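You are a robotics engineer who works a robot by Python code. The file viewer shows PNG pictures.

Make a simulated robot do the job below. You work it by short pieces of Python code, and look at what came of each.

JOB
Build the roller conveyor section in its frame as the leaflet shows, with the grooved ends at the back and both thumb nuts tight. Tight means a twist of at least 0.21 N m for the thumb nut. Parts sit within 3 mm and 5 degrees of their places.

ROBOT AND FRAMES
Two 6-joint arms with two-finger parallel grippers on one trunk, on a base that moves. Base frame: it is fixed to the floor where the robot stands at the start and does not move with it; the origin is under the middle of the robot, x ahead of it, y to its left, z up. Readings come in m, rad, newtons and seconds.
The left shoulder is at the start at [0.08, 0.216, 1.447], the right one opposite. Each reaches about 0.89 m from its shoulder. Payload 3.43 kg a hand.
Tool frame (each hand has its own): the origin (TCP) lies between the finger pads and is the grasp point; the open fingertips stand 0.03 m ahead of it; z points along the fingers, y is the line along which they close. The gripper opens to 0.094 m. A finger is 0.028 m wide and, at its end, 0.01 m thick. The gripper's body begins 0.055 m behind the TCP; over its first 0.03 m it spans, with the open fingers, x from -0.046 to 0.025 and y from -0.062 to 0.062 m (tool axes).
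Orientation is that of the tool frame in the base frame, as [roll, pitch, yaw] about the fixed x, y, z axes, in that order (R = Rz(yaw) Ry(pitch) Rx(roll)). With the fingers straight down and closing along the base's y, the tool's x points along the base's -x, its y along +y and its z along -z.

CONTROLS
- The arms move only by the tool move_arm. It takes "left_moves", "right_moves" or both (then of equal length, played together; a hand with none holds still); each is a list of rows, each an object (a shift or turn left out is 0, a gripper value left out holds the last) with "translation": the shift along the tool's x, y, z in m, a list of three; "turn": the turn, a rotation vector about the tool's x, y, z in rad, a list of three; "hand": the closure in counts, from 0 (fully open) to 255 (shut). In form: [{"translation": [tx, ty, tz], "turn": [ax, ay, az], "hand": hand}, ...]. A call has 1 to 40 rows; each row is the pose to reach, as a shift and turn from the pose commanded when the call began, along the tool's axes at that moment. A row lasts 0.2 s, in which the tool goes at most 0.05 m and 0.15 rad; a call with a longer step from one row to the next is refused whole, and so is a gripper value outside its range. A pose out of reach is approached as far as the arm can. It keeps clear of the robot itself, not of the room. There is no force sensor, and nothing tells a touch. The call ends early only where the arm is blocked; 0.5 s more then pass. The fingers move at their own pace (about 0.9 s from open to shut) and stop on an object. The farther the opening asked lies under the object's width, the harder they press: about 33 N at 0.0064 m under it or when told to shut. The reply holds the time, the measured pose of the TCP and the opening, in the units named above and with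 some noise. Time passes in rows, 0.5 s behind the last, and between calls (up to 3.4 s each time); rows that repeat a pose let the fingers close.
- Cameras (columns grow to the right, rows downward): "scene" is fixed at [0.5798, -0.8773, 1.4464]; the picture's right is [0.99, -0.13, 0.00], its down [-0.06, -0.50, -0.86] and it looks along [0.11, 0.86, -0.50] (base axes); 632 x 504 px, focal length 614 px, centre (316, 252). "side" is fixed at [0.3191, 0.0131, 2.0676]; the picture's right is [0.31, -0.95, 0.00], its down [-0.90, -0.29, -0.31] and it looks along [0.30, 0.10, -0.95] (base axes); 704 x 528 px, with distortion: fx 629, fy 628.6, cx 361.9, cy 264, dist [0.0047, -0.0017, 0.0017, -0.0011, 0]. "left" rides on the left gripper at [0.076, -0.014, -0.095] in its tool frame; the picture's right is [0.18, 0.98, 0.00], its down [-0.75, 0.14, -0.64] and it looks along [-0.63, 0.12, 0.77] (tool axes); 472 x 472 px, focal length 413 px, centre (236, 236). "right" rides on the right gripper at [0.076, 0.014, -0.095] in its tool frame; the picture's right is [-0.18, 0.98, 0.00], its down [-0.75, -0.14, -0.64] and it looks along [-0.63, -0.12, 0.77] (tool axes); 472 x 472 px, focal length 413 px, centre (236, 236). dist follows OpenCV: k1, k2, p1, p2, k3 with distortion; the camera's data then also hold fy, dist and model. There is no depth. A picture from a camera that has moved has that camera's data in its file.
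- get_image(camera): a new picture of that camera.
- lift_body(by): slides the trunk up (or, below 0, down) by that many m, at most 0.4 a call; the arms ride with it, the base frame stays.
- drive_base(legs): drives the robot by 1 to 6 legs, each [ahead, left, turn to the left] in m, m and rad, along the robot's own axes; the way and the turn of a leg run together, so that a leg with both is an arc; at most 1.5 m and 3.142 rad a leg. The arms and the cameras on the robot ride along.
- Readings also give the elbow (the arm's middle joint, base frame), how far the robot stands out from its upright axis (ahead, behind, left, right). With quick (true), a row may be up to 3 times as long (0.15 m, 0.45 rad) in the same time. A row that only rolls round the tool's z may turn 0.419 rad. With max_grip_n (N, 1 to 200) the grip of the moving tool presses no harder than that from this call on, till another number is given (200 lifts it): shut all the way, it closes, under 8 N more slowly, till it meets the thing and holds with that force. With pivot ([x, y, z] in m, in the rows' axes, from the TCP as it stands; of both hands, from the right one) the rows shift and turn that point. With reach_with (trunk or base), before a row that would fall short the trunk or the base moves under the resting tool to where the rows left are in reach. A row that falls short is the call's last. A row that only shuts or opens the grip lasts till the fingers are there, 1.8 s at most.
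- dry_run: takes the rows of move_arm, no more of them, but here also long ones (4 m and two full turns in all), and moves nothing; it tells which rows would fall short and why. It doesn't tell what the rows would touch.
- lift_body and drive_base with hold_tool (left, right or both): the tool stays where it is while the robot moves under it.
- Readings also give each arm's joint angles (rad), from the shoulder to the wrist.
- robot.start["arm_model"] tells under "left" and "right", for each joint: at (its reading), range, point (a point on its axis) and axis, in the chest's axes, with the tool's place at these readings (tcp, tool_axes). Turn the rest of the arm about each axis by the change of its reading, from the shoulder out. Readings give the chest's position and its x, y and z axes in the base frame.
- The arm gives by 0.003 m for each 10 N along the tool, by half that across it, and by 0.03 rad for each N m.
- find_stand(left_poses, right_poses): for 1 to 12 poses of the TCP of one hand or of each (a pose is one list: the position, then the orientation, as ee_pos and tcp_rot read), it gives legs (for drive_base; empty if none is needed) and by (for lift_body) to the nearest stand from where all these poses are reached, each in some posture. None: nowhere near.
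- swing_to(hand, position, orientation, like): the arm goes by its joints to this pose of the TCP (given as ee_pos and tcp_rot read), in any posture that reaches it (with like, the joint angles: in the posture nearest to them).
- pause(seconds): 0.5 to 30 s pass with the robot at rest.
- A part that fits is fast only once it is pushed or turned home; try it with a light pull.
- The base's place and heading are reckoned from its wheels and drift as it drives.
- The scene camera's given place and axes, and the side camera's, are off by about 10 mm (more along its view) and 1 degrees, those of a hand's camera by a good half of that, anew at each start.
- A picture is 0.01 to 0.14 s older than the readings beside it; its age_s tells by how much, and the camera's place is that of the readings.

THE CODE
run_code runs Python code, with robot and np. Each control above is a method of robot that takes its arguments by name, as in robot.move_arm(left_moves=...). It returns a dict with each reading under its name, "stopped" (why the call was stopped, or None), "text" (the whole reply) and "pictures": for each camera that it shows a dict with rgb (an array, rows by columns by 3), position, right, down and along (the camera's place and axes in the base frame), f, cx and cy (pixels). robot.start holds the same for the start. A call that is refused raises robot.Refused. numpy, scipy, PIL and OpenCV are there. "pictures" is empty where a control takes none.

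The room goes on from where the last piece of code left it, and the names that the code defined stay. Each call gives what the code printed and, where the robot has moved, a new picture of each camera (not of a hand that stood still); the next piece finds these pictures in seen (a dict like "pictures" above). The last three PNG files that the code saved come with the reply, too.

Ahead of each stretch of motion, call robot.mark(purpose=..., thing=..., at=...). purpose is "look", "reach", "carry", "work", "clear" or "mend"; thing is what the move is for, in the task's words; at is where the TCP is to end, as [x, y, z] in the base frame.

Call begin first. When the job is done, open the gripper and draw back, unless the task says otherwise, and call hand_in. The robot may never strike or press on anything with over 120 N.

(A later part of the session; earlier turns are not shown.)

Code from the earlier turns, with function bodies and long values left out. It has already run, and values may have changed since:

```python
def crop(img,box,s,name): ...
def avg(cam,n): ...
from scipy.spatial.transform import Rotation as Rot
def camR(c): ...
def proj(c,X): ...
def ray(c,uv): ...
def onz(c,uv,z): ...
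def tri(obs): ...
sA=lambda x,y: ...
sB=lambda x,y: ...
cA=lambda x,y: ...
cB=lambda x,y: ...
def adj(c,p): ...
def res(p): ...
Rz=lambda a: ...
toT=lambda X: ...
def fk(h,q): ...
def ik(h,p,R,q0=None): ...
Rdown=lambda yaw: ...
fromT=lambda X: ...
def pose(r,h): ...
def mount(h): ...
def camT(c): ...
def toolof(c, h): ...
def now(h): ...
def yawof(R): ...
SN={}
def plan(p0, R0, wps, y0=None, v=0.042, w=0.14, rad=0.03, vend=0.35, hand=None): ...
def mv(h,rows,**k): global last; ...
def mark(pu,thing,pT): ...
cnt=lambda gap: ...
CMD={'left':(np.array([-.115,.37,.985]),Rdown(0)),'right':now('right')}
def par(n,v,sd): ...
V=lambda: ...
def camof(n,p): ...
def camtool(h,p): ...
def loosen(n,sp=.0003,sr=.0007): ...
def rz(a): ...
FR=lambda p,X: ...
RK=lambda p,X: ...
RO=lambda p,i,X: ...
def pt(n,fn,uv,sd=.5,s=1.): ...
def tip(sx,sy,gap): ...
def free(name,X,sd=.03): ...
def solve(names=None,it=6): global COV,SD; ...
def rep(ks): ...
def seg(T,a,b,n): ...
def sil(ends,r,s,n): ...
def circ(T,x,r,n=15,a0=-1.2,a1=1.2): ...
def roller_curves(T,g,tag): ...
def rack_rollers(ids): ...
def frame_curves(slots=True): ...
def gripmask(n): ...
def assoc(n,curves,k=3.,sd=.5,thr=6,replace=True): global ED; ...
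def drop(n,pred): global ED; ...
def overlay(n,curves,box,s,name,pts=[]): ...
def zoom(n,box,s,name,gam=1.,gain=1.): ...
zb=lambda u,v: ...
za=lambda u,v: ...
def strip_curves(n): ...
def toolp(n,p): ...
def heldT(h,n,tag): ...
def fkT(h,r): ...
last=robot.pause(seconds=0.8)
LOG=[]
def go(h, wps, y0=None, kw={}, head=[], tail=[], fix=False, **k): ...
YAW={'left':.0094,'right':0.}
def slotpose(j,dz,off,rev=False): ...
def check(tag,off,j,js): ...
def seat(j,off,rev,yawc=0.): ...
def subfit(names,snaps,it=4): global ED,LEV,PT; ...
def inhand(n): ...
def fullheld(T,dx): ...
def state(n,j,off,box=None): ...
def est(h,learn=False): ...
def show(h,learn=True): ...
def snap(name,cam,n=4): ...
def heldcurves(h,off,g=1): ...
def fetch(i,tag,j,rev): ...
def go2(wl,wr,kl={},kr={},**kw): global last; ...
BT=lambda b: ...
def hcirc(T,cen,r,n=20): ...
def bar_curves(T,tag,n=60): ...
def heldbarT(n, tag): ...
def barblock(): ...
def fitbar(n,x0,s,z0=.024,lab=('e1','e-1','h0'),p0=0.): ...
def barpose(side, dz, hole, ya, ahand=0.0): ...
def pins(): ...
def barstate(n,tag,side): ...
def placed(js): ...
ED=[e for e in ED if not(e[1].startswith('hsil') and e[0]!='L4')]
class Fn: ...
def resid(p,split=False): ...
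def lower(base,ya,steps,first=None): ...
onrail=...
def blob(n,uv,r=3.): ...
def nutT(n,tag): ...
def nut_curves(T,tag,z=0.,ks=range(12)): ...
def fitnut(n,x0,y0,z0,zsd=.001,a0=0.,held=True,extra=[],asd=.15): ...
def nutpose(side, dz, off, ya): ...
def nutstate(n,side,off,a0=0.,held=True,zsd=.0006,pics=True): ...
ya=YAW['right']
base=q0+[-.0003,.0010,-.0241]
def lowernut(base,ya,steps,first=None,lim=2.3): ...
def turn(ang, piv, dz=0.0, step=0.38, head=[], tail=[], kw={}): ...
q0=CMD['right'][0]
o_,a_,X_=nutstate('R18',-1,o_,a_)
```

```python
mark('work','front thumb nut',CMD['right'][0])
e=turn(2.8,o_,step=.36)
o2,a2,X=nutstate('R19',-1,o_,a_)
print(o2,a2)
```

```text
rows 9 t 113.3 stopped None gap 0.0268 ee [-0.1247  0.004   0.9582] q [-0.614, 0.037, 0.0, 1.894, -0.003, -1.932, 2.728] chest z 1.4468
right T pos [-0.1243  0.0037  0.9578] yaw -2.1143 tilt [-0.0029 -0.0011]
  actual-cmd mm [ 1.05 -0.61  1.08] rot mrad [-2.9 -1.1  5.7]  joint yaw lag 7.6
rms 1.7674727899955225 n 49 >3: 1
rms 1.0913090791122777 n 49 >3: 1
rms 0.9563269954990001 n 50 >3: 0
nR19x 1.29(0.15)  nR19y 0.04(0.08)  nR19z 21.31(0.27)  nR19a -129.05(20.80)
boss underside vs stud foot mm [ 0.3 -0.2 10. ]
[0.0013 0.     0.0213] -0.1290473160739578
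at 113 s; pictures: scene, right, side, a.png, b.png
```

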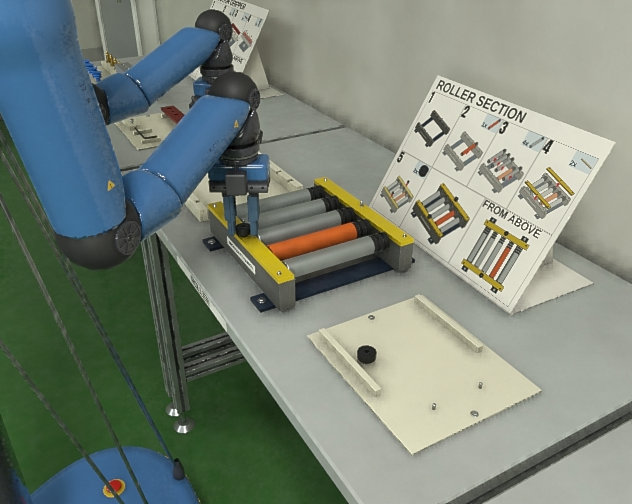

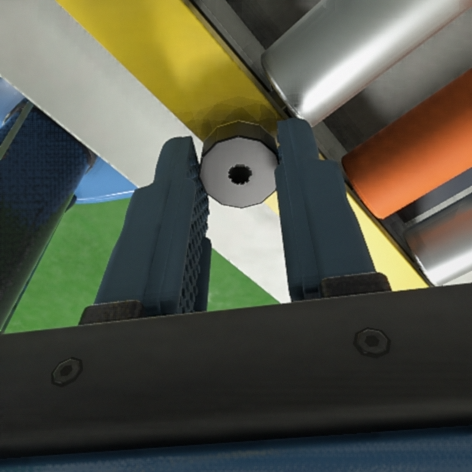

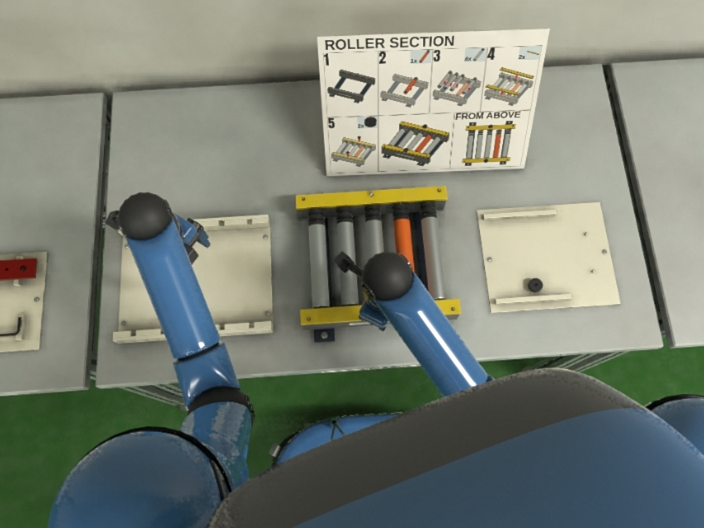

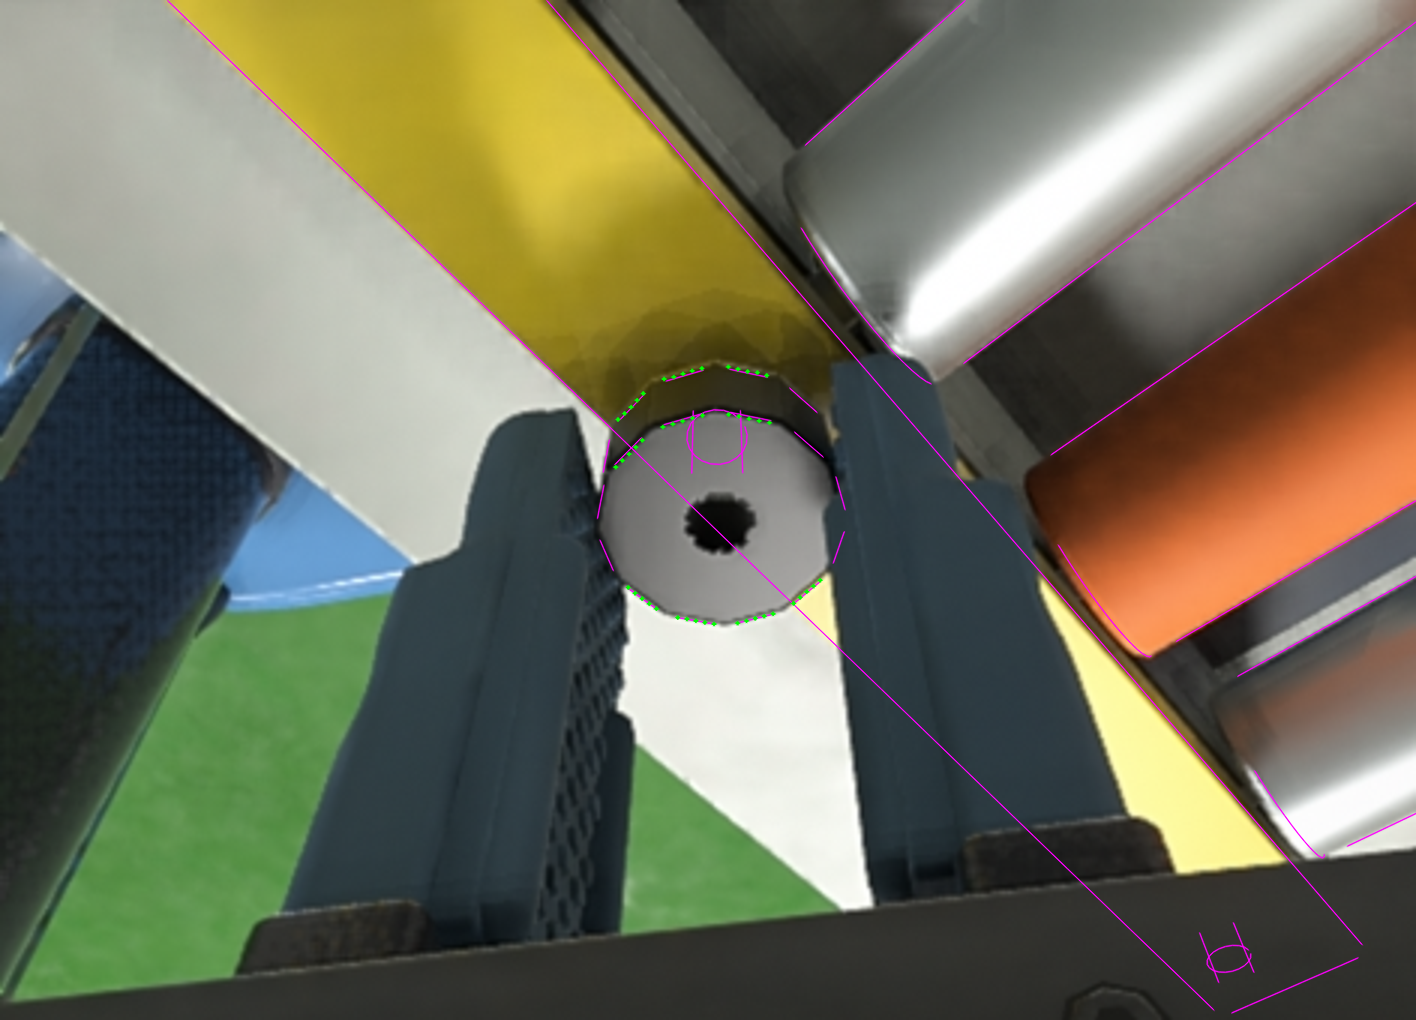

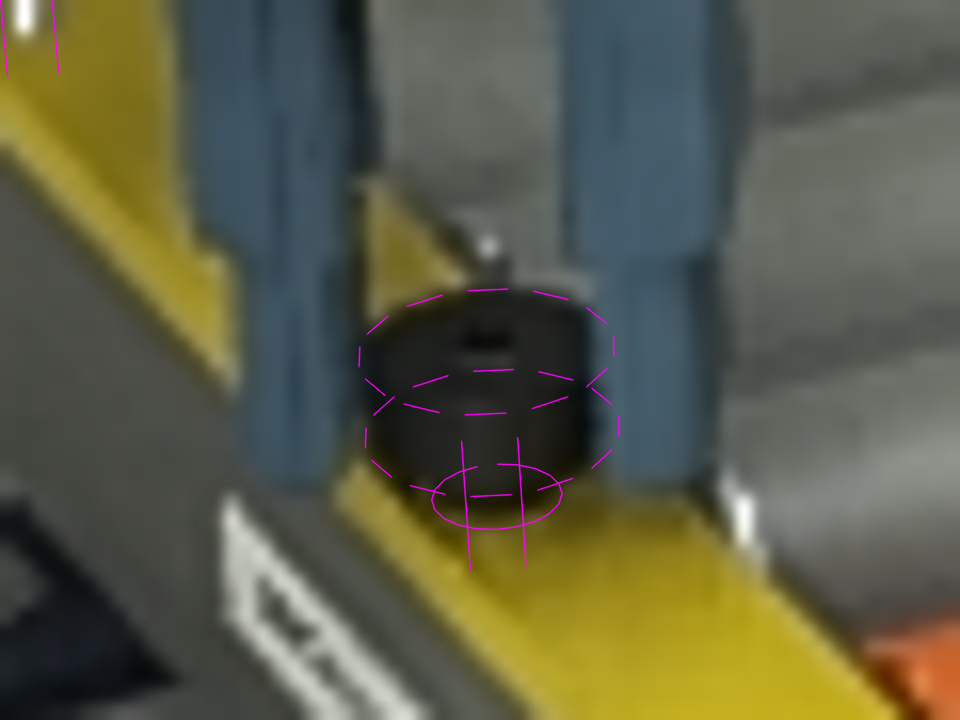

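```python
mark('work','front thumb nut',CMD['right'][0])
e=turn(-5.365,o_,step=.41,head=[cnt(.038)],tail=[255])
o3,a3,X=nutstate('R20',-1,np.array([.002,0,.0205]),0.,pics=False); print(o3,a3)
e=turn(2.75,o_,step=.38)
o4,a4,X=nutstate('R21',-1,o3,a3)
print(o4,a4)
```

```text
rows 16 t 118.5 stopped None gap 0.0262 ee [-0.1277  0.0054  0.9579] q [-0.618, 0.033, 0.0, 1.895, 0.002, -1.927, -2.623] chest z 1.4467
right T pos [-0.1267  0.0047  0.9566] yaw -3.0408 tilt [ 0.0018 -0.0003]
  actual-cmd mm [-0.36 -1.06 -0.06] rot mrad [ 1.8 -0.3 -2.6]  joint yaw lag -2.4
rms 0.8100806549364072 n 46 >3: 0
rms 0.8087303519526728 n 46 >3: 0
rms 0.6780208525489682 n 46 >3: 0
nR20x 3.16(0.14)  nR20y -0.12(0.08)  nR20z 19.87(0.27)  nR20a 3.69(19.32)
boss underside vs stud foot mm [ 0.1  0.1 10.3]
[ 0.0032 -0.0001  0.0199] 0.0036919458241415452
rows 9 t 121.0 stopped None gap 0.0254 ee [-0.1216  0.0064  0.9565] q [-0.62, 0.047, 0.0, 1.88, -0.005, -1.922, 0.126] chest z 1.4477
right T pos [-0.1212  0.0074  0.9571] yaw 0.4927 tilt [-0.0015 -0.0061]
  actual-cmd mm [1.45 0.45 0.44] rot mrad [-1.5 -6.1 -2.2]  joint yaw lag 0.6
rms 1.3508473549360858 n 49 >3: 4
rms 1.4715657582030808 n 48 >3: 5
rms 0.3066268316856297 n 43 >3: 0
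nR21x 3.91(0.14)  nR21y -0.03(0.08)  nR21z 19.91(0.26)  nR21a -119.13(20.02)
boss underside vs stud foot mm [-0.5  0.4 10.7]
[ 0.0039 -0.      0.0199] -0.11913210807191572
at 121 s; pictures: scene, right, side, a.png, b.png
```

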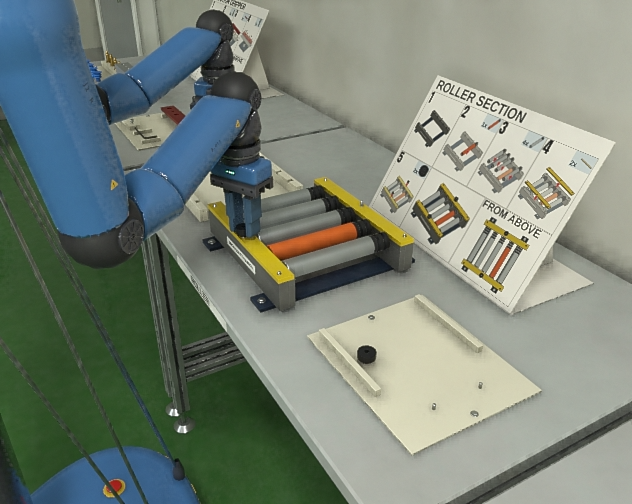

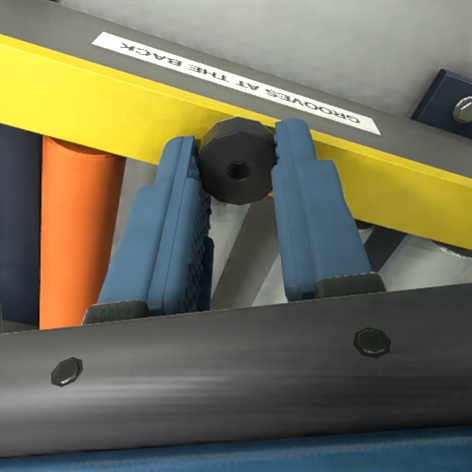

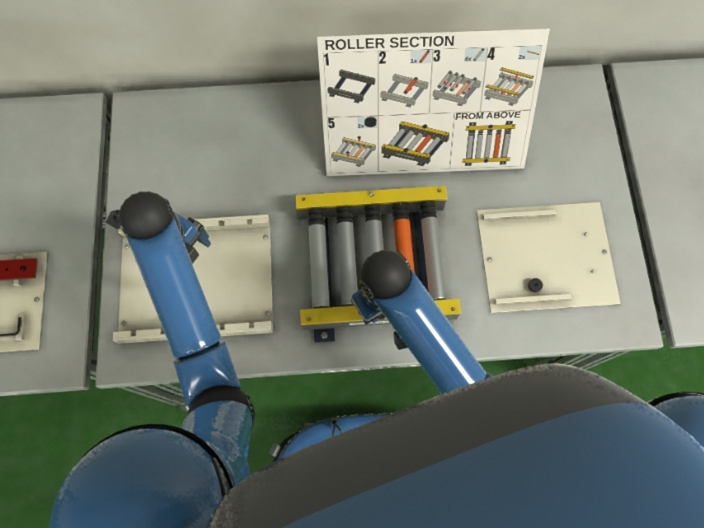

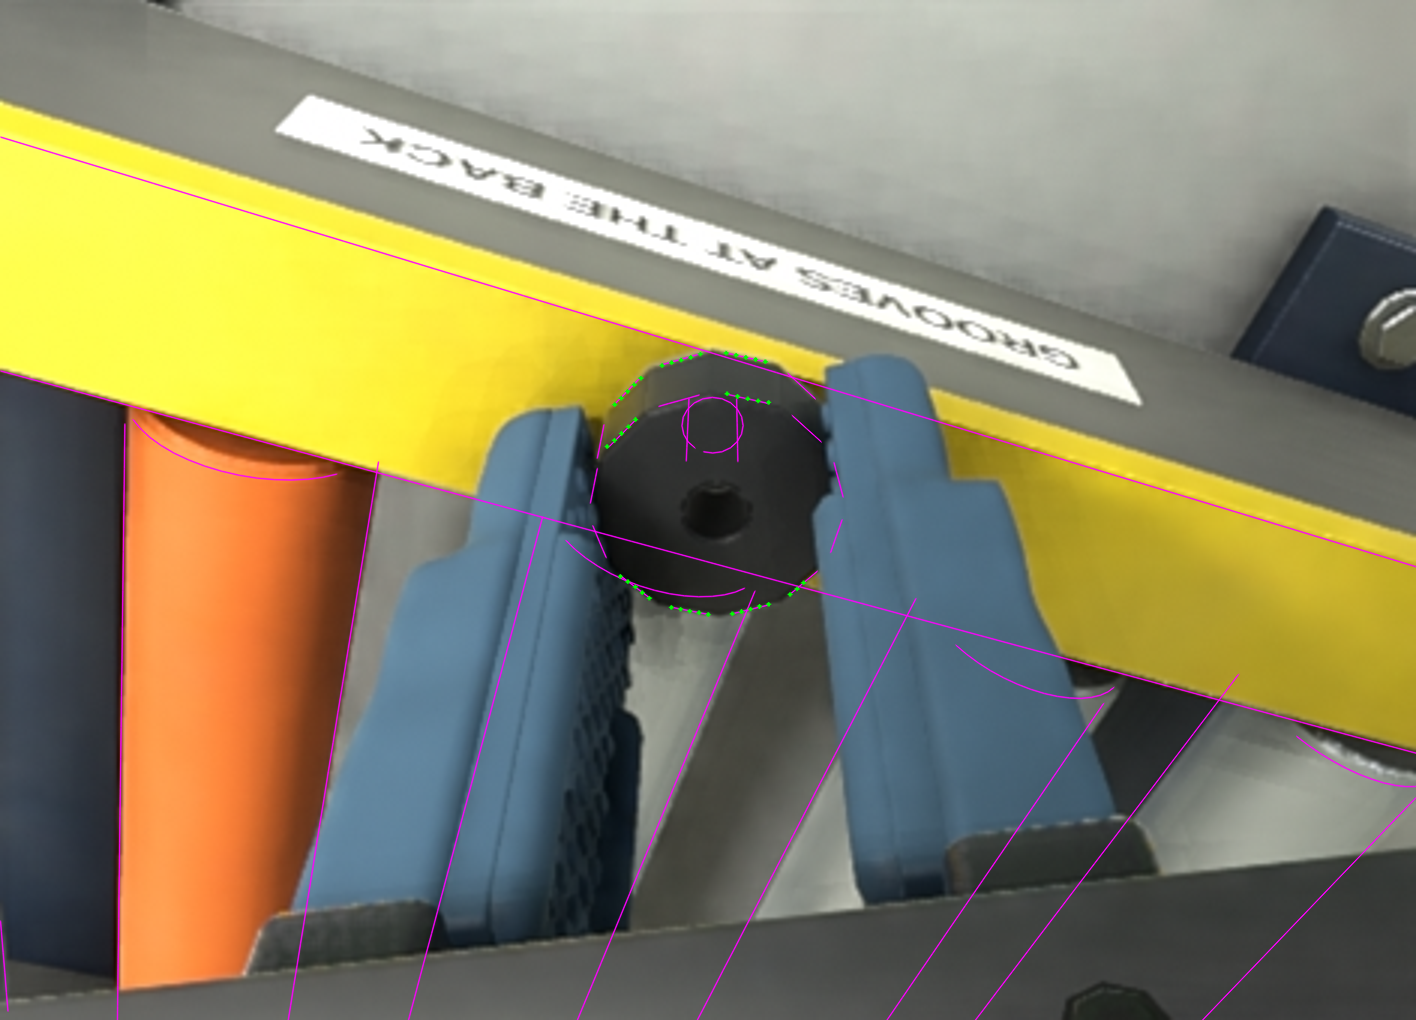

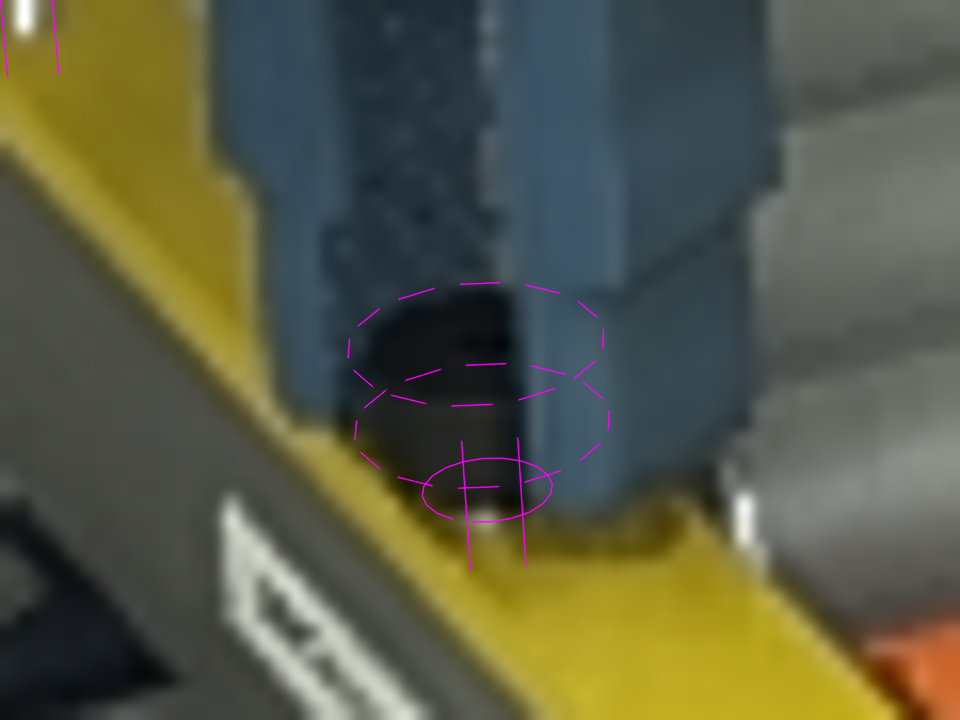

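```python
from PIL import Image
import cv2
C5,_=avg('scene',12); SN['C6']=dict(camT(C5),cam='scene'); p=V()
im=np.asarray(SN['C6']['rgb']).astype(float)
u1=proj(camof('C6',p),FR(p,[-p['pinx'],0,.02]))[0].astype(int)
print(u1)
def cr(im,u,w=22,h=18,s=18,g=.55):
    a=im[u[1]-h:u[1]+h,u[0]-w:u[0]+w]; a=255*(a/255)**g
    return cv2.resize(a.astype(np.uint8),None,fx=s,fy=s,interpolation=cv2.INTER_CUBIC)
A=cr(im,u1); B=cr(im,np.array([366,355]))
Image.fromarray(np.hstack([A,B])).save('a.png')
a=[np.asarray(SN[n]['rgb']).astype(float) for n in ('R18','R19','R20','R21')]
Image.fromarray(np.vstack([np.hstack([cr(x,np.array([238,160]),60,55,6,.5) for x in a[:2]]),np.hstack([cr(x,np.array([238,160]),60,55,6,.5) for x in a[2:]])])).save('b.png')
print({k:round(v,4) for k,v in p.items() if k.startswith('nR') or k.startswith('n1') or k.startswith('n2') or k in('nr','nt','nh')})
print([k for k in p if not k.startswith('nR')])
```

```text
[243 230]
{'n1X': -0.0711, 'n1Y': -0.3064, 'n1Z': 0.8705, 'n2X': -0.0734, 'n2Y': -0.3873, 'n2Z': 0.8705, 'nR13x': 0.0014, 'nR13y': 0.0002, 'nR13z': 0.0206, 'nR13r': 0.002, 'nR13p': -0.0065, 'nR13a': -0.0852, 'nR14x': 0.002, 'nR14y': 0.0, 'nR14z': 0.0208, 'nR14r': 0.0018, 'nR14p': -0.0041, 'nR14a': -0.0823, 'nR15x': 0.0018, 'nR15y': -0.0, 'nR15z': 0.0211, 'nR15r': 0.0006, 'nR15p': -0.0023, 'nR15a': -0.0963, 'nR16x': 0.0018, 'nR16y': -0.0, 'nR16z': 0.0214, 'nR16r': -0.0, 'nR16p': -0.0064, 'nR16a': -0.1004, 'nR17x': 0.0018, 'nR17y': -0.0, 'nR17z': 0.0214, 'nR17r': -0.0002, 'nR17p': -0.0073, 'nR17a': -0.1022, 'nR18x': 0.002, 'nR18y': -0.0, 'nR18z': 0.0212, 'nR18r': 0.0, 'nR18p': -0.0027, 'nR18a': -0.1135, 'nR19x': 0.0013, 'nR19y': 0.0, 'nR19z': 0.0213, 'nR19r': 0.0026, 'nR19p': 0.0172, 'nR19a': -0.129, 'nR20x': 0.0032, 'nR20y': -0.0001, 'nR20z': 0.0199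, 'nR20r': 0.0012, 'nR20p': -0.0056, 'nR20a': 0.0037, 'nR21x': 0.0039, 'nR21y': -0.0, 'nR21z': 0.0199, 'nR21r': -0.0003, 'nR21p': -0.0036, 'nR21a': -0.1191}
['left0', 'left1', 'left2', 'left3', 'left4', 'left5', 'right0', 'right1', 'right2', 'right3', 'right4', 'right5', 'side0', 'side1', 'side2', 'side3', 'side4', 'side5', 'scene0', 'scene1', 'scene2', 'scene3', 'scene4', 'scene5', 'tipw', 'tipz', 'pad', 'scx', 'scy', 'scz', 'bx', 'bz', 'fx', 'fy', 'fa', 'fz', 'xi', 'xo', 'hl', 'sw', 'sl', 'pit', 'pinx', 'piny', 'pinh', 'studh', 'kx', 'ky', 'ka', 'kz', 'kxi', 'kxm', 'kxo', 'ksw', 'kpit', 'khl', 'rr', 'rh', 'rb', 'rdz', 'tz', 'r0x', 'r0y', 'r0a', 'r1x', 'r1y', 'r1a', 'r2x', 'r2y', 'r2a', 'r3x', 'r3y', 'r3a', 'r4x', 'r4y', 'r4a', 'scrFRX', 'scrFRY', 'scrFRZ', 'b1LX', 'b1LY', 'b1LZ', 'b1CX', 'b1CY', 'b1CZ', 'b1RX', 'b1RY', 'b1RZ', 'b2LX', 'b2LY', 'b2LZ', 'b2CX', 'b2CY', 'b2CZ', 'b2RX', 'b2RY', 'b2RZ', 'n1X', 'n1Y', 'n1Z', 'n2X', 'n2Y', 'n2Z', 'tFLX', 'tFLY', 'tFLZ', 'tFRX', 'tFRY', 'tFRZ', 'tBRX', 'tBRY', 'tBRZ', 'tscrX', 'tscrY', 'tscrZ', 'rackscrX', 'rackscrY', 'rackscrZ', 'leafTLX', 'leafTLY', 'leafTLZ', 'leafTRX', 'leafTRY', 'leafTRZ', 'leafBRX', 'leafBRY', 'leafBRZ', 'sw2', 'st', 'sd', 'stY', 'stw', 'stz', 'stt', 'swS', 'slS', 'ohz', 'ohp', 'L1_0', 'L1_1', 'L1_2', 'L1_3', 'L1_4', 'L1_5', 'L2_0', 'L2_1', 'L2_2', 'L2_3', 'L2_4', 'L2_5', 'L3_0', 'L3_1', 'L3_2', 'L3_3', 'L3_4', 'L3_5', 'L4_0', 'L4_1', 'L4_2', 'L4_3', 'L4_4', 'L4_5', 'R0_0', 'R0_1', 'R0_2', 'R0_3', 'R0_4', 'R0_5', 'B1x', 'B1y', 'B1a', 'B2x', 'B2y', 'B2a', 'Bz', 'Bw', 'Bo', 'Br', 'Bt', 'Bl', 'R1_0', 'R1_1', 'R1_2', 'R1_3', 'R1_4', 'R1_5', 'hR2x', 'hR2y', 'hR2z', 'hR2r', 'hR2p', 'hR2a', 'hR3x', 'hR3y', 'hR3z', 'hR3r', 'hR3p', 'hR3a', 'pdz', 'p-2y', 'p-2x', 'p-1y', 'p-1x', 'p0y', 'p0x', 'p1y', 'p1x', 'p2y', 'p2x',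 'R2_0', 'R2_1', 'R2_2', 'R2_3', 'R2_4', 'R2_5', 'R3_0', 'R3_1', 'R3_2', 'R3_3', 'R3_4', 'R3_5', 'hR10x', 'hR10y', 'hR10z', 'hR10r', 'hR10p', 'hR10a', 'R10_0', 'R10_1', 'R10_2', 'R10_3', 'R10_4', 'R10_5', 'hR11x', 'hR11y', 'hR11z', 'hR11r', 'hR11p', 'hR11a', 'NR']
at 121 s; pictures: a.png, b.png
```

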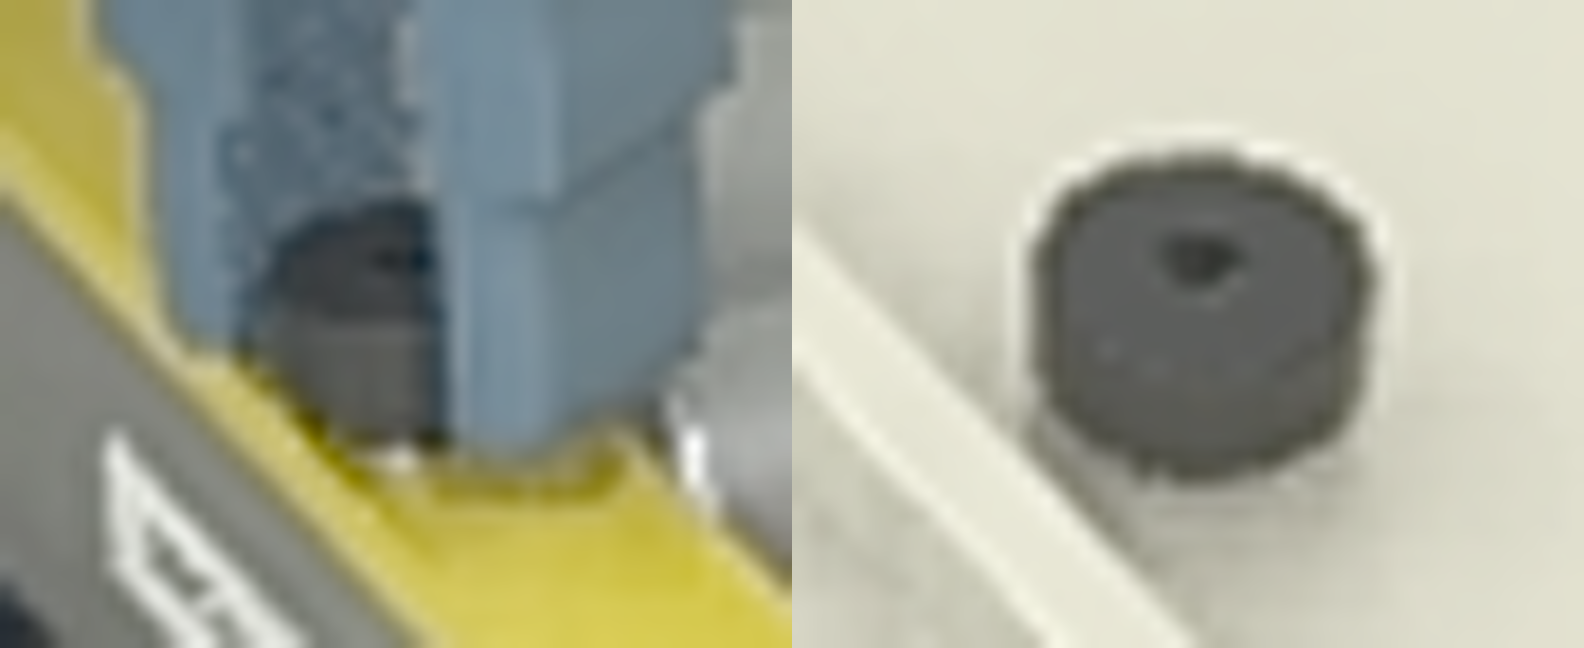

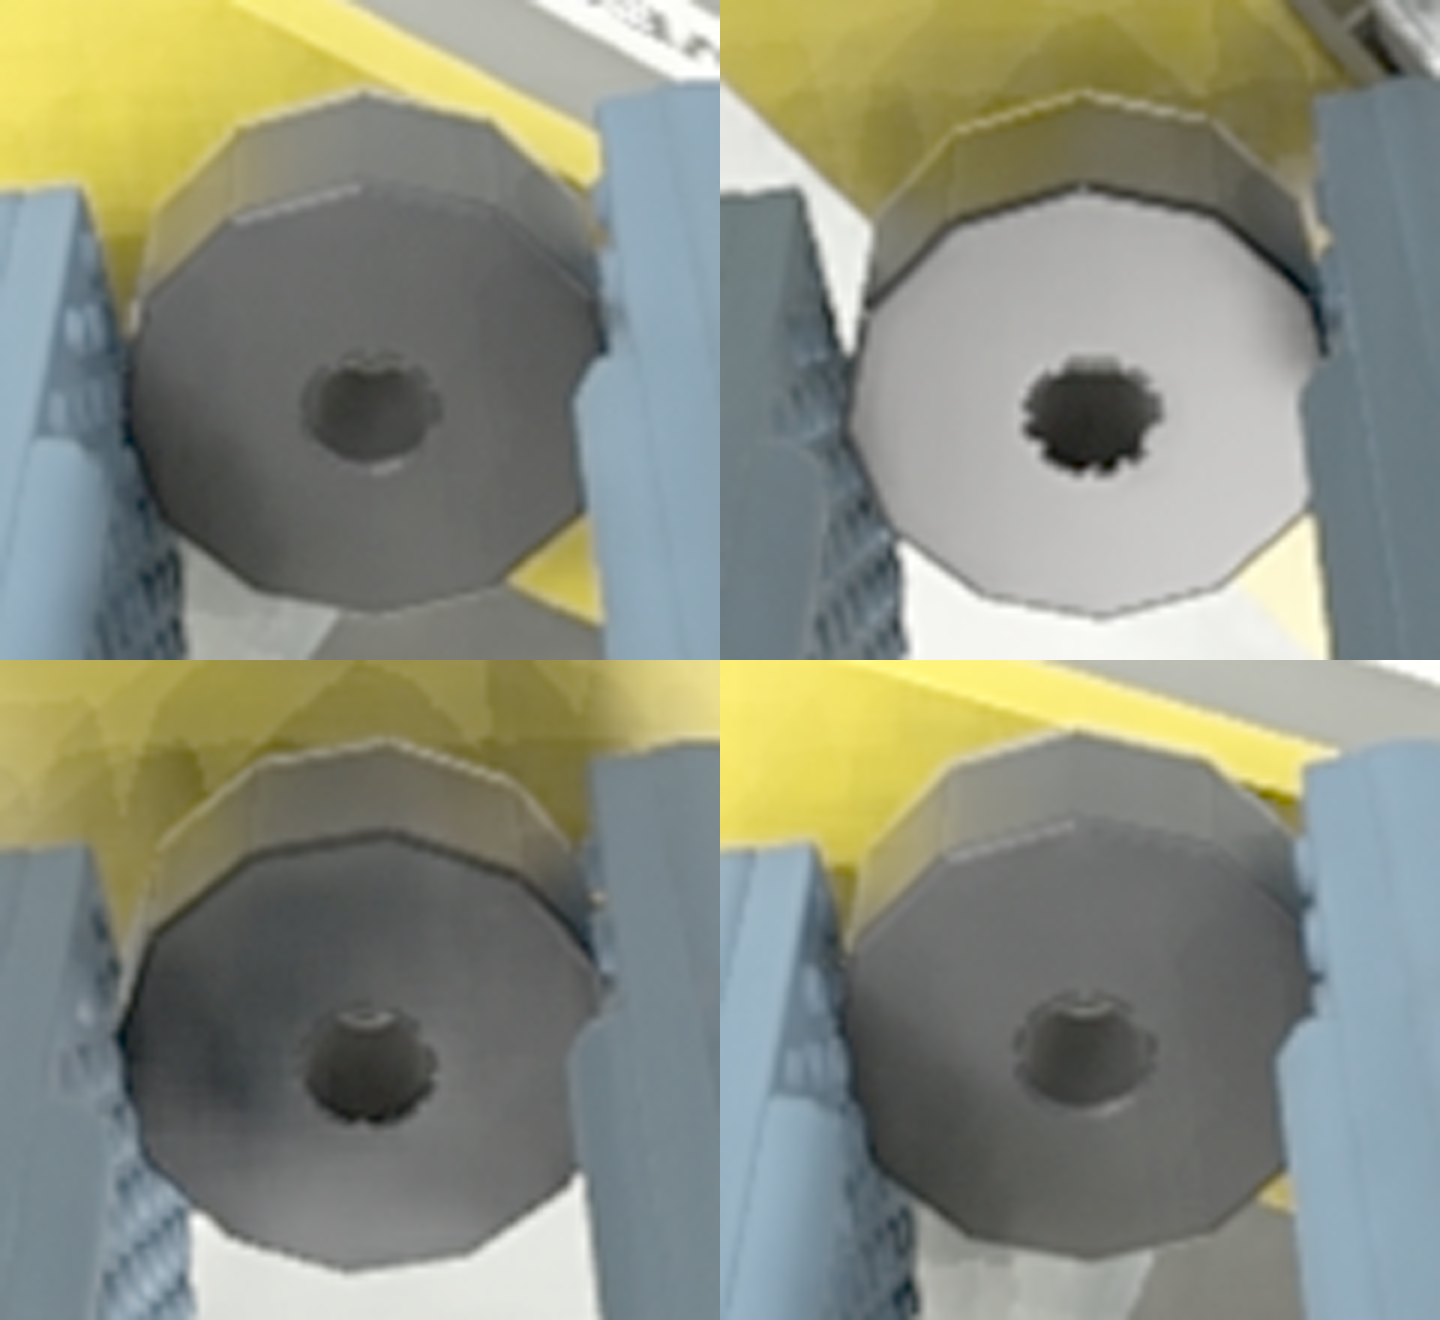

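```python
def nutW(tag,side):
    # world-fixed nut on the stud, z down, origin top centre; tag+'h' = top above the rail
    def T(p,X):
        X=np.array(X,float)@rz(p[tag+'a']).T*[1,-1,-1]
        return FR(p,X+[side*p['pinx']+p['sx%d'%side],p['sy%d'%side],p[tag+'h']])
    return T
for s in (1,-1): par('sx%d'%s,0,.0005); par('sy%d'%s,0,.0005)
def worldfit(ns,side,pic=None):
    global ED
    names=['sx%d'%side,'sy%d'%side]; CS={}
    for n in ns:
        p=V(); tag='w'+n; Tn=nutT(n,'n'+n); c0=Tn(p,[0,0,0]); d=(Tn(p,[1,0,0])-c0)@rz(p['fa'])
        par(tag+'h',c0[2]-p['fz'],.003); par(tag+'a',-np.arctan2(d[1],d[0]),.1)
        for i in range(6): par(f'{n}_{i}',0,.0005 if i<3 else .002)
        T=nutW(tag,side); ED=[e for e in ED if e[0]!=n]
        CS[n]=(nut_curves(T,tag,0,[3,4,5,6,7,10,11,0])+nut_curves(T,tag,.01,[10,11,0]),bar_curves(onrail(side),'x',90)[:2]+placed(range(-2,3)))
        names+=[tag+'h',tag+'a']+[f'{n}_{i}' for i in range(6)]
    for k in (4,2.5,1.5):
        for n in ns:
            if k==4: assoc(n,CS[n][0],k,thr=4)
            else: assoc(n,CS[n][0],k,thr=4); assoc(n,CS[n][1][:2],k+1,thr=8)
        subfit(names,ns)
    rep(['w'+n+'h' for n in ns]+names[:2]); p=V()
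    print('angle mod 30deg',[round(p['w'+n+'a']%(np.pi/6),3) for n in ns])
    if pic: overlay(ns[-1],CS[ns[-1]][0]+CS[ns[-1]][1],(0,0,472,340),3.,pic)
worldfit(['R17','R18','R19','R20','R21'],-1,'a.png')
zs=[robot.get_image(camera='right') for i in range(10)]
print([ (z.get('chest position',[0,0,0])[2], z.get('right_finger_gap')) for z in zs]); print(zs[0].keys())
```

```text
rms 1.2615189722056348 n 241 >3: 12
rms 0.8111126117004778 n 565 >3: 11
rms 0.5570600121104409 n 575 >3: 0
wR17h 28.47(0.25)  wR18h 28.50(0.26)  wR19h 28.00(0.34)  wR20h 27.73(0.25)  wR21h 27.72(0.24)  sx-1 0.42(0.10)  sy-1 -0.07(0.21)
angle mod 30deg [0.199, 0.265, 0.43, 0.439, 0.442]
[(0, None), (0, None), (0, None), (0, None), (0, None), (0, None), (0, None), (0, None), (0, None), (0, None)]
dict_keys(['stopped', 'text', 'taken', 'pictures'])
at 121 s; pictures: a.png
```

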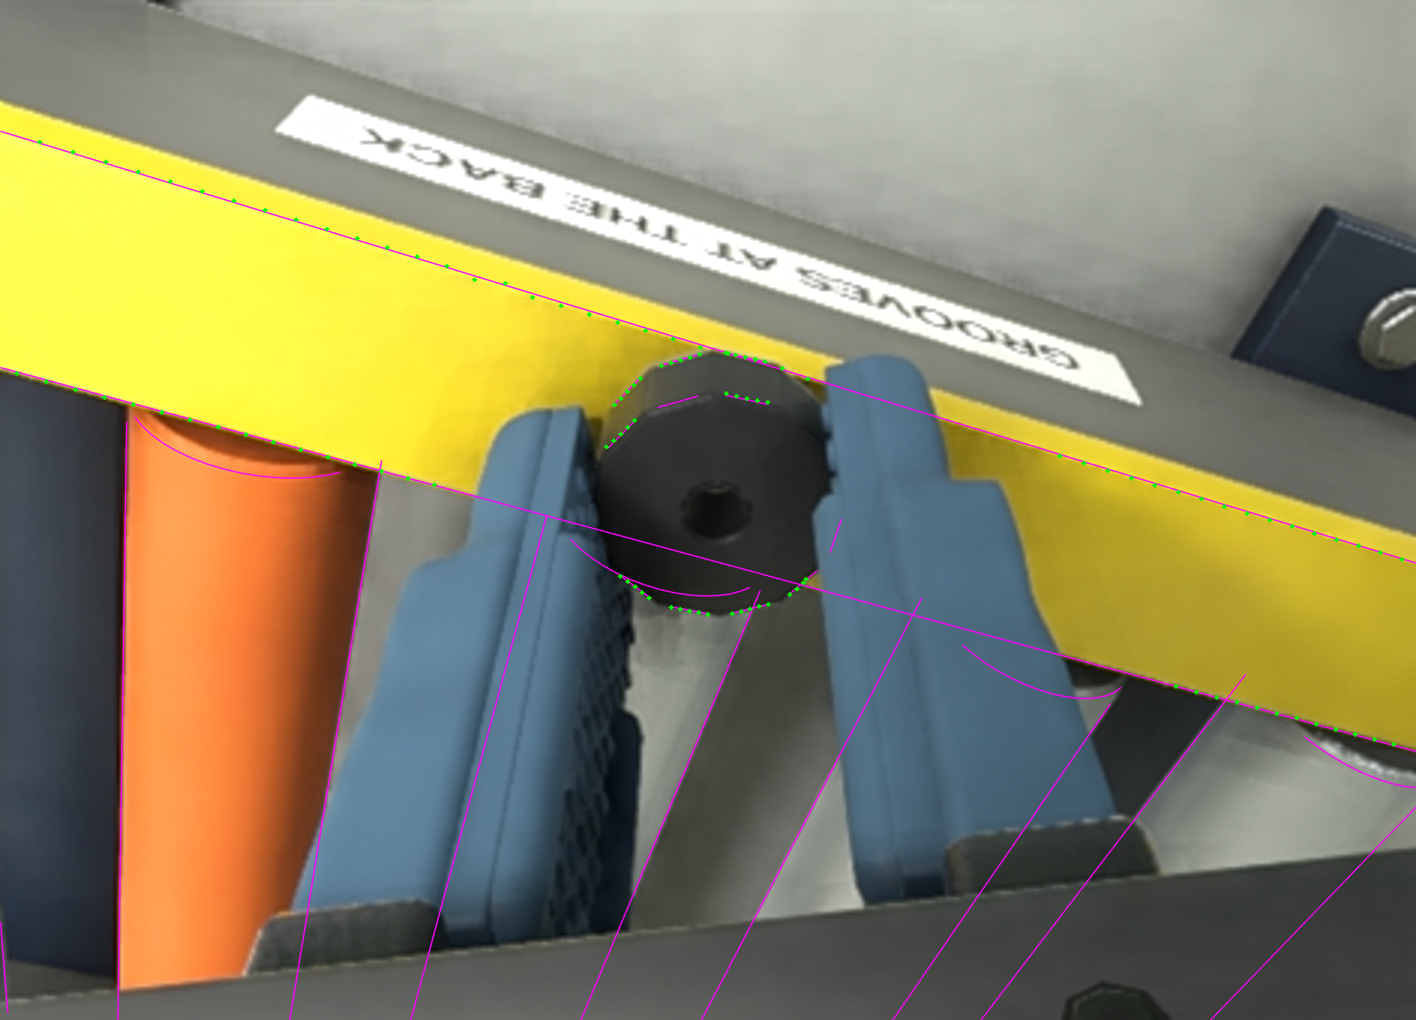

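```python
def turn(ang,piv,shift=(0,0,0),step=.38,head=[],tail=[],kw={}):
    # ang>0: clockwise from above; piv: nut axis in the tool frame; shift (T axes) is made in the first row
    p0,R0=CMD['right']; shift=np.array(shift,float); tr=[float(x) for x in R0.T@shift]; s=np.sign(ang)
    a1=.14 if np.linalg.norm(shift)>0 else min(.55*step,abs(ang)/2); rest=abs(ang)-a1
    n=max(1,int(np.ceil(rest/step+.45))); sp=np.ones(n); sp[-1]=.55; u=np.r_[a1,a1+rest*np.cumsum(sp)/sp.sum()]
    rows=[{'hand':int(hv)} for hv in head]+[{'translation':tr,'turn':[0,0,float(s*x)]} for x in u]
    rows+=[dict(rows[-1],hand=int(hv)) for hv in tail]
    k=dict(kw)
    if piv is not None: k['pivot']=[float(piv[0]),float(piv[1]),0.]
    mv('right',rows,**k); pv=np.zeros(3) if piv is None else np.r_[piv[:2],0]
    y=YAW['right']-ang; CMD['right']=(p0+R0@pv-Rdown(y)@pv+shift,Rdown(y)); YAW['right']=y
    pa,Ra=show('right'); e=np.r_[(pa-CMD['right'][0])*1e3,Rot.from_matrix(Ra@CMD['right'][1].T).as_rotvec()*1e3]; LOG.append(('right',0,CMD['right'][0],e))
    q=last['right_joint angles']; print('  actual-cmd mm',np.round(e[:3],2),'rot mrad',np.round(e[3:],1),' joint yaw lag',round(((-q[0]-q[6]+.0016-y+np.pi)%(2*np.pi)-np.pi)*1e3,1)); return e
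mark('work','front thumb nut',CMD['right'][0])
e=turn(1.31,[.0035,0],shift=(.0012,.0008,0))
o5,a5,X=nutstate('R22',-1,np.array([.0035,0,.0204]),-.12,pics=False); print(o5,a5)
worldfit(['R18','R19','R20','R21','R22'],-1,'a.png')
```

```text
rows 5 t 122.3 stopped None gap 0.0253 ee [-0.1215  0.0025  0.9551] q [-0.607, 0.042, 0.0, 1.885, -0.003, -1.927, 1.424] chest z 1.4471
right T pos [-0.1212  0.0028  0.9565] yaw -0.8175 tilt [-0.0025 -0.0011]
  actual-cmd mm [ 0.89 -0.8  -0.18] rot mrad [-2.5 -1.2 -2.5]  joint yaw lag -0.4
rms 1.2760573690408785 n 47 >3: 1
rms 0.224080926134012 n 49 >3: 0
rms 0.22705781900090105 n 48 >3: 0
nR22x 3.69(0.14)  nR22y -0.06(0.08)  nR22z 20.20(0.26)  nR22a -116.96(18.70)
boss underside vs stud foot mm [0.1 0.2 9.8]
[ 0.0037 -0.0001  0.0202] -0.11696403906299849
rms 1.2799481064036586 n 244 >3: 13
rms 0.8540403910269687 n 521 >3: 13
rms 0.5682769909632223 n 530 >3: 0
wR18h 28.72(0.24)  wR19h 27.73(0.32)  wR20h 27.48(0.23)  wR21h 27.93(0.23)  wR22h 27.90(0.35)  sx-1 0.29(0.09)  sy-1 -0.06(0.21)
angle mod 30deg [0.265, 0.424, 0.438, 0.442, 0.19]
at 122 s; pictures: scene, right, side, a.png
```

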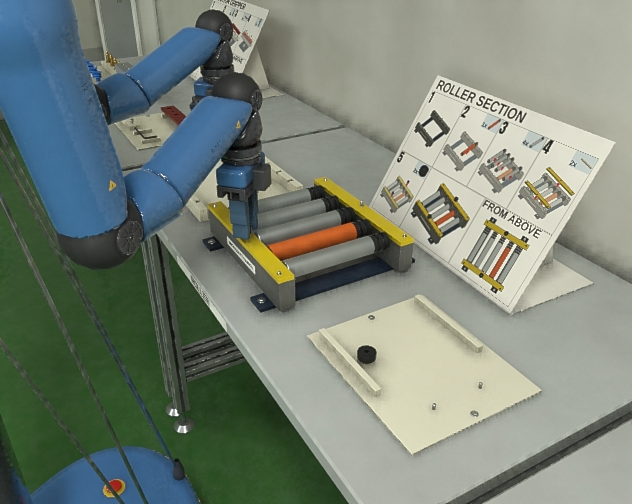

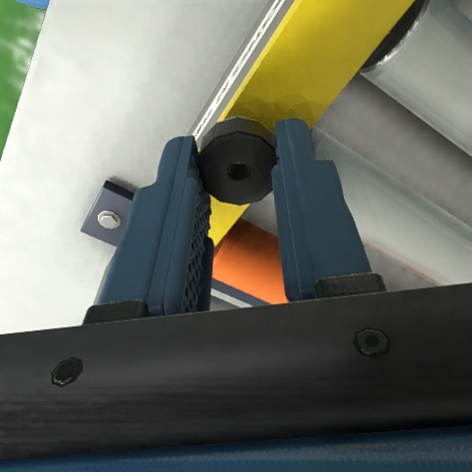

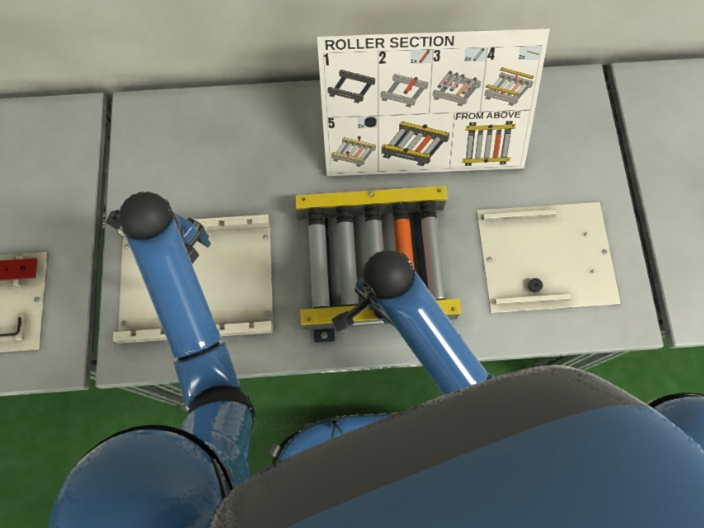

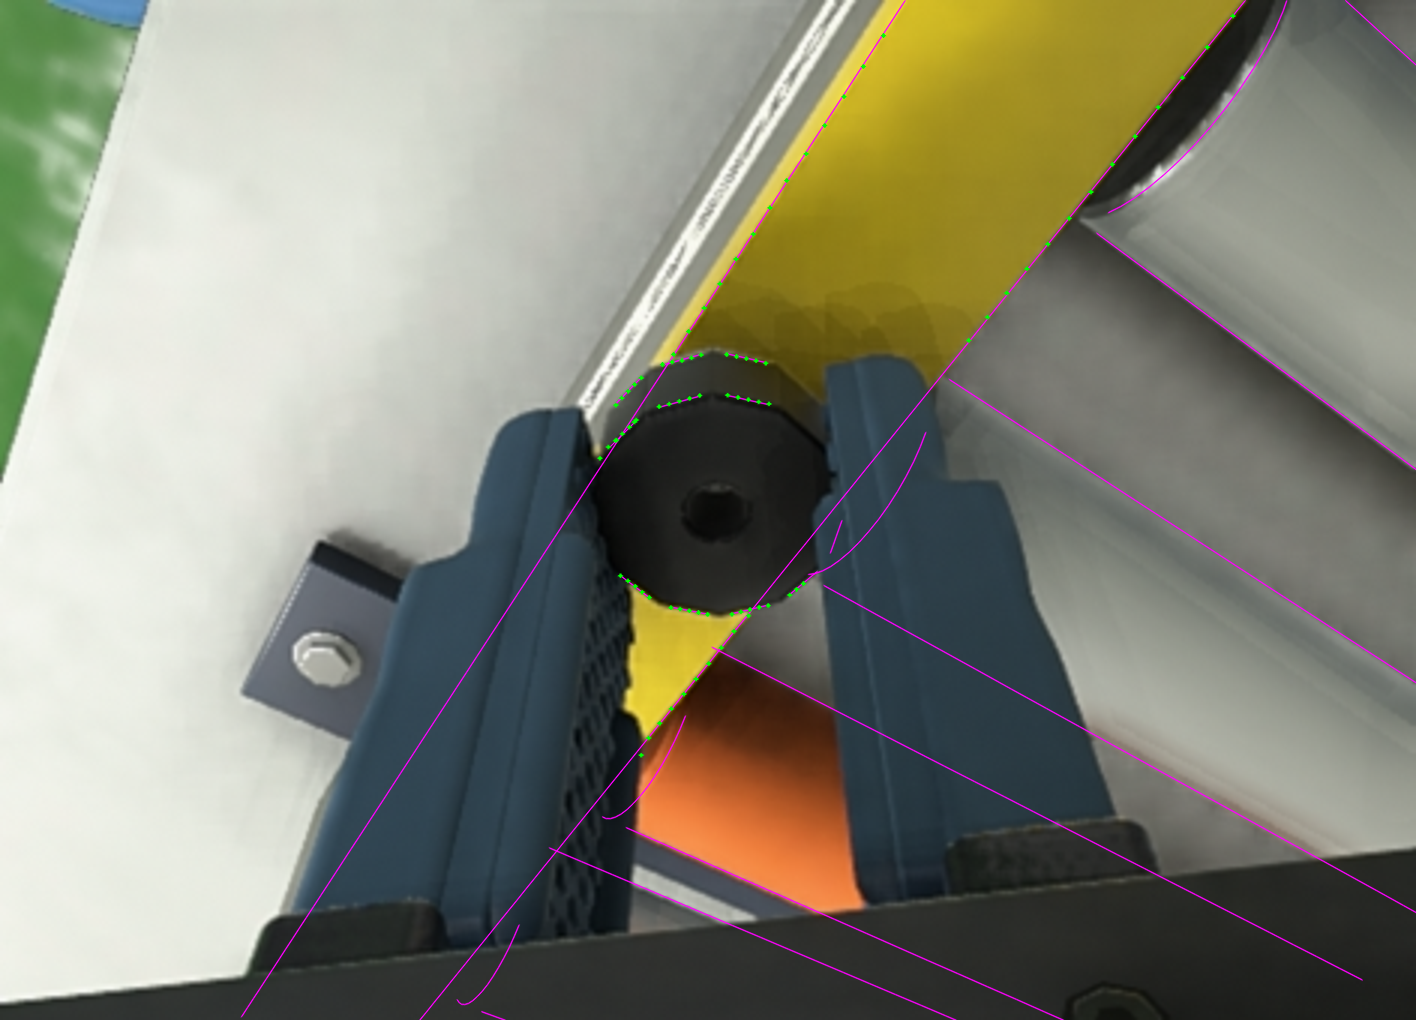

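```python
def avgpose(h='right',n=24):
    P=[];Rs=[]
    for i in range(n):
        a,B=now(h); P.append(a); Rs.append(Rot.from_matrix(B@CMD[h][1].T).as_rotvec())
    P=np.array(P)*1e3; Rs=np.array(Rs)*1e3
    print('  avg pos mm',np.round(P.mean(0),2),'-cmd',np.round(P.mean(0)-CMD[h][0]*1e3,2),'sd',np.round(P.std(0),2),' rot-cmd mrad',np.round(Rs.mean(0),1),'sd',np.round(Rs.std(0),1)); return P.mean(0)/1e3,Rs.mean(0)
avgpose()
mark('work','front thumb nut',CMD['right'][0]-[0,0,.002])
e=turn(1.35,[.0035,0],shift=(0,0,-.002))
avgpose()
o5,a5,X=nutstate('R23',-1,np.array([.0035,0,.0202]),-.12,pics=True); print(o5,a5)
worldfit(['R19','R20','R21','R22','R23'],-1)
```

```text
avg pos mm [-121.03    4.08  956.49] -cmd [ 1.05  0.51 -0.21] sd [0. 0. 0.]  rot-cmd mrad [-0.5 -1.3 -1.8] sd [0. 0. 0.]
rows 5 t 123.6 stopped None gap 0.0253 ee [-0.1265  0.0029  0.9563] q [-0.614, 0.033, 0.0, 1.894, -0.005, -1.929, 2.779] chest z 1.4468
right T pos [-0.1254  0.0024  0.9561] yaw -2.1660 tilt [-0.0052 -0.001 ]
  actual-cmd mm [ 1.05 -0.79  1.41] rot mrad [-5.2 -1.  -1. ]  joint yaw lag 1.6
  avg pos mm [-124.51    2.95  956.2 ] -cmd [ 1.94 -0.27  1.5 ] sd [0. 0. 0.]  rot-cmd mrad [-5.3 -1.8 -0.9] sd [0. 0. 0.]
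rms 1.8391299844312363 n 48 >3: 4
rms 1.2447669063275235 n 48 >3: 1
rms 1.207081645906433 n 49 >3: 1
nR23x 3.18(0.15)  nR23y -0.02(0.08)  nR23z 20.31(0.28)  nR23a -146.62(21.30)
boss underside vs stud foot mm [0.4 0.  9.3]
[ 0.0032 -0.      0.0203] -0.1466204262659976
rms 1.3865345280576982 n 241 >3: 12
rms 0.8871481352763477 n 504 >3: 10
rms 0.6787136398102377 n 515 >3: 0
wR19h 27.85(0.32)  wR20h 27.60(0.23)  wR21h 27.83(0.23)  wR22h 27.75(0.35)  wR23h 27.09(0.31)  sx-1 0.36(0.09)  sy-1 -0.04(0.21)
angle mod 30deg [0.424, 0.439, 0.442, 0.189, 0.474]
at 124 s; pictures: scene, right, side, a.png, b.png
```

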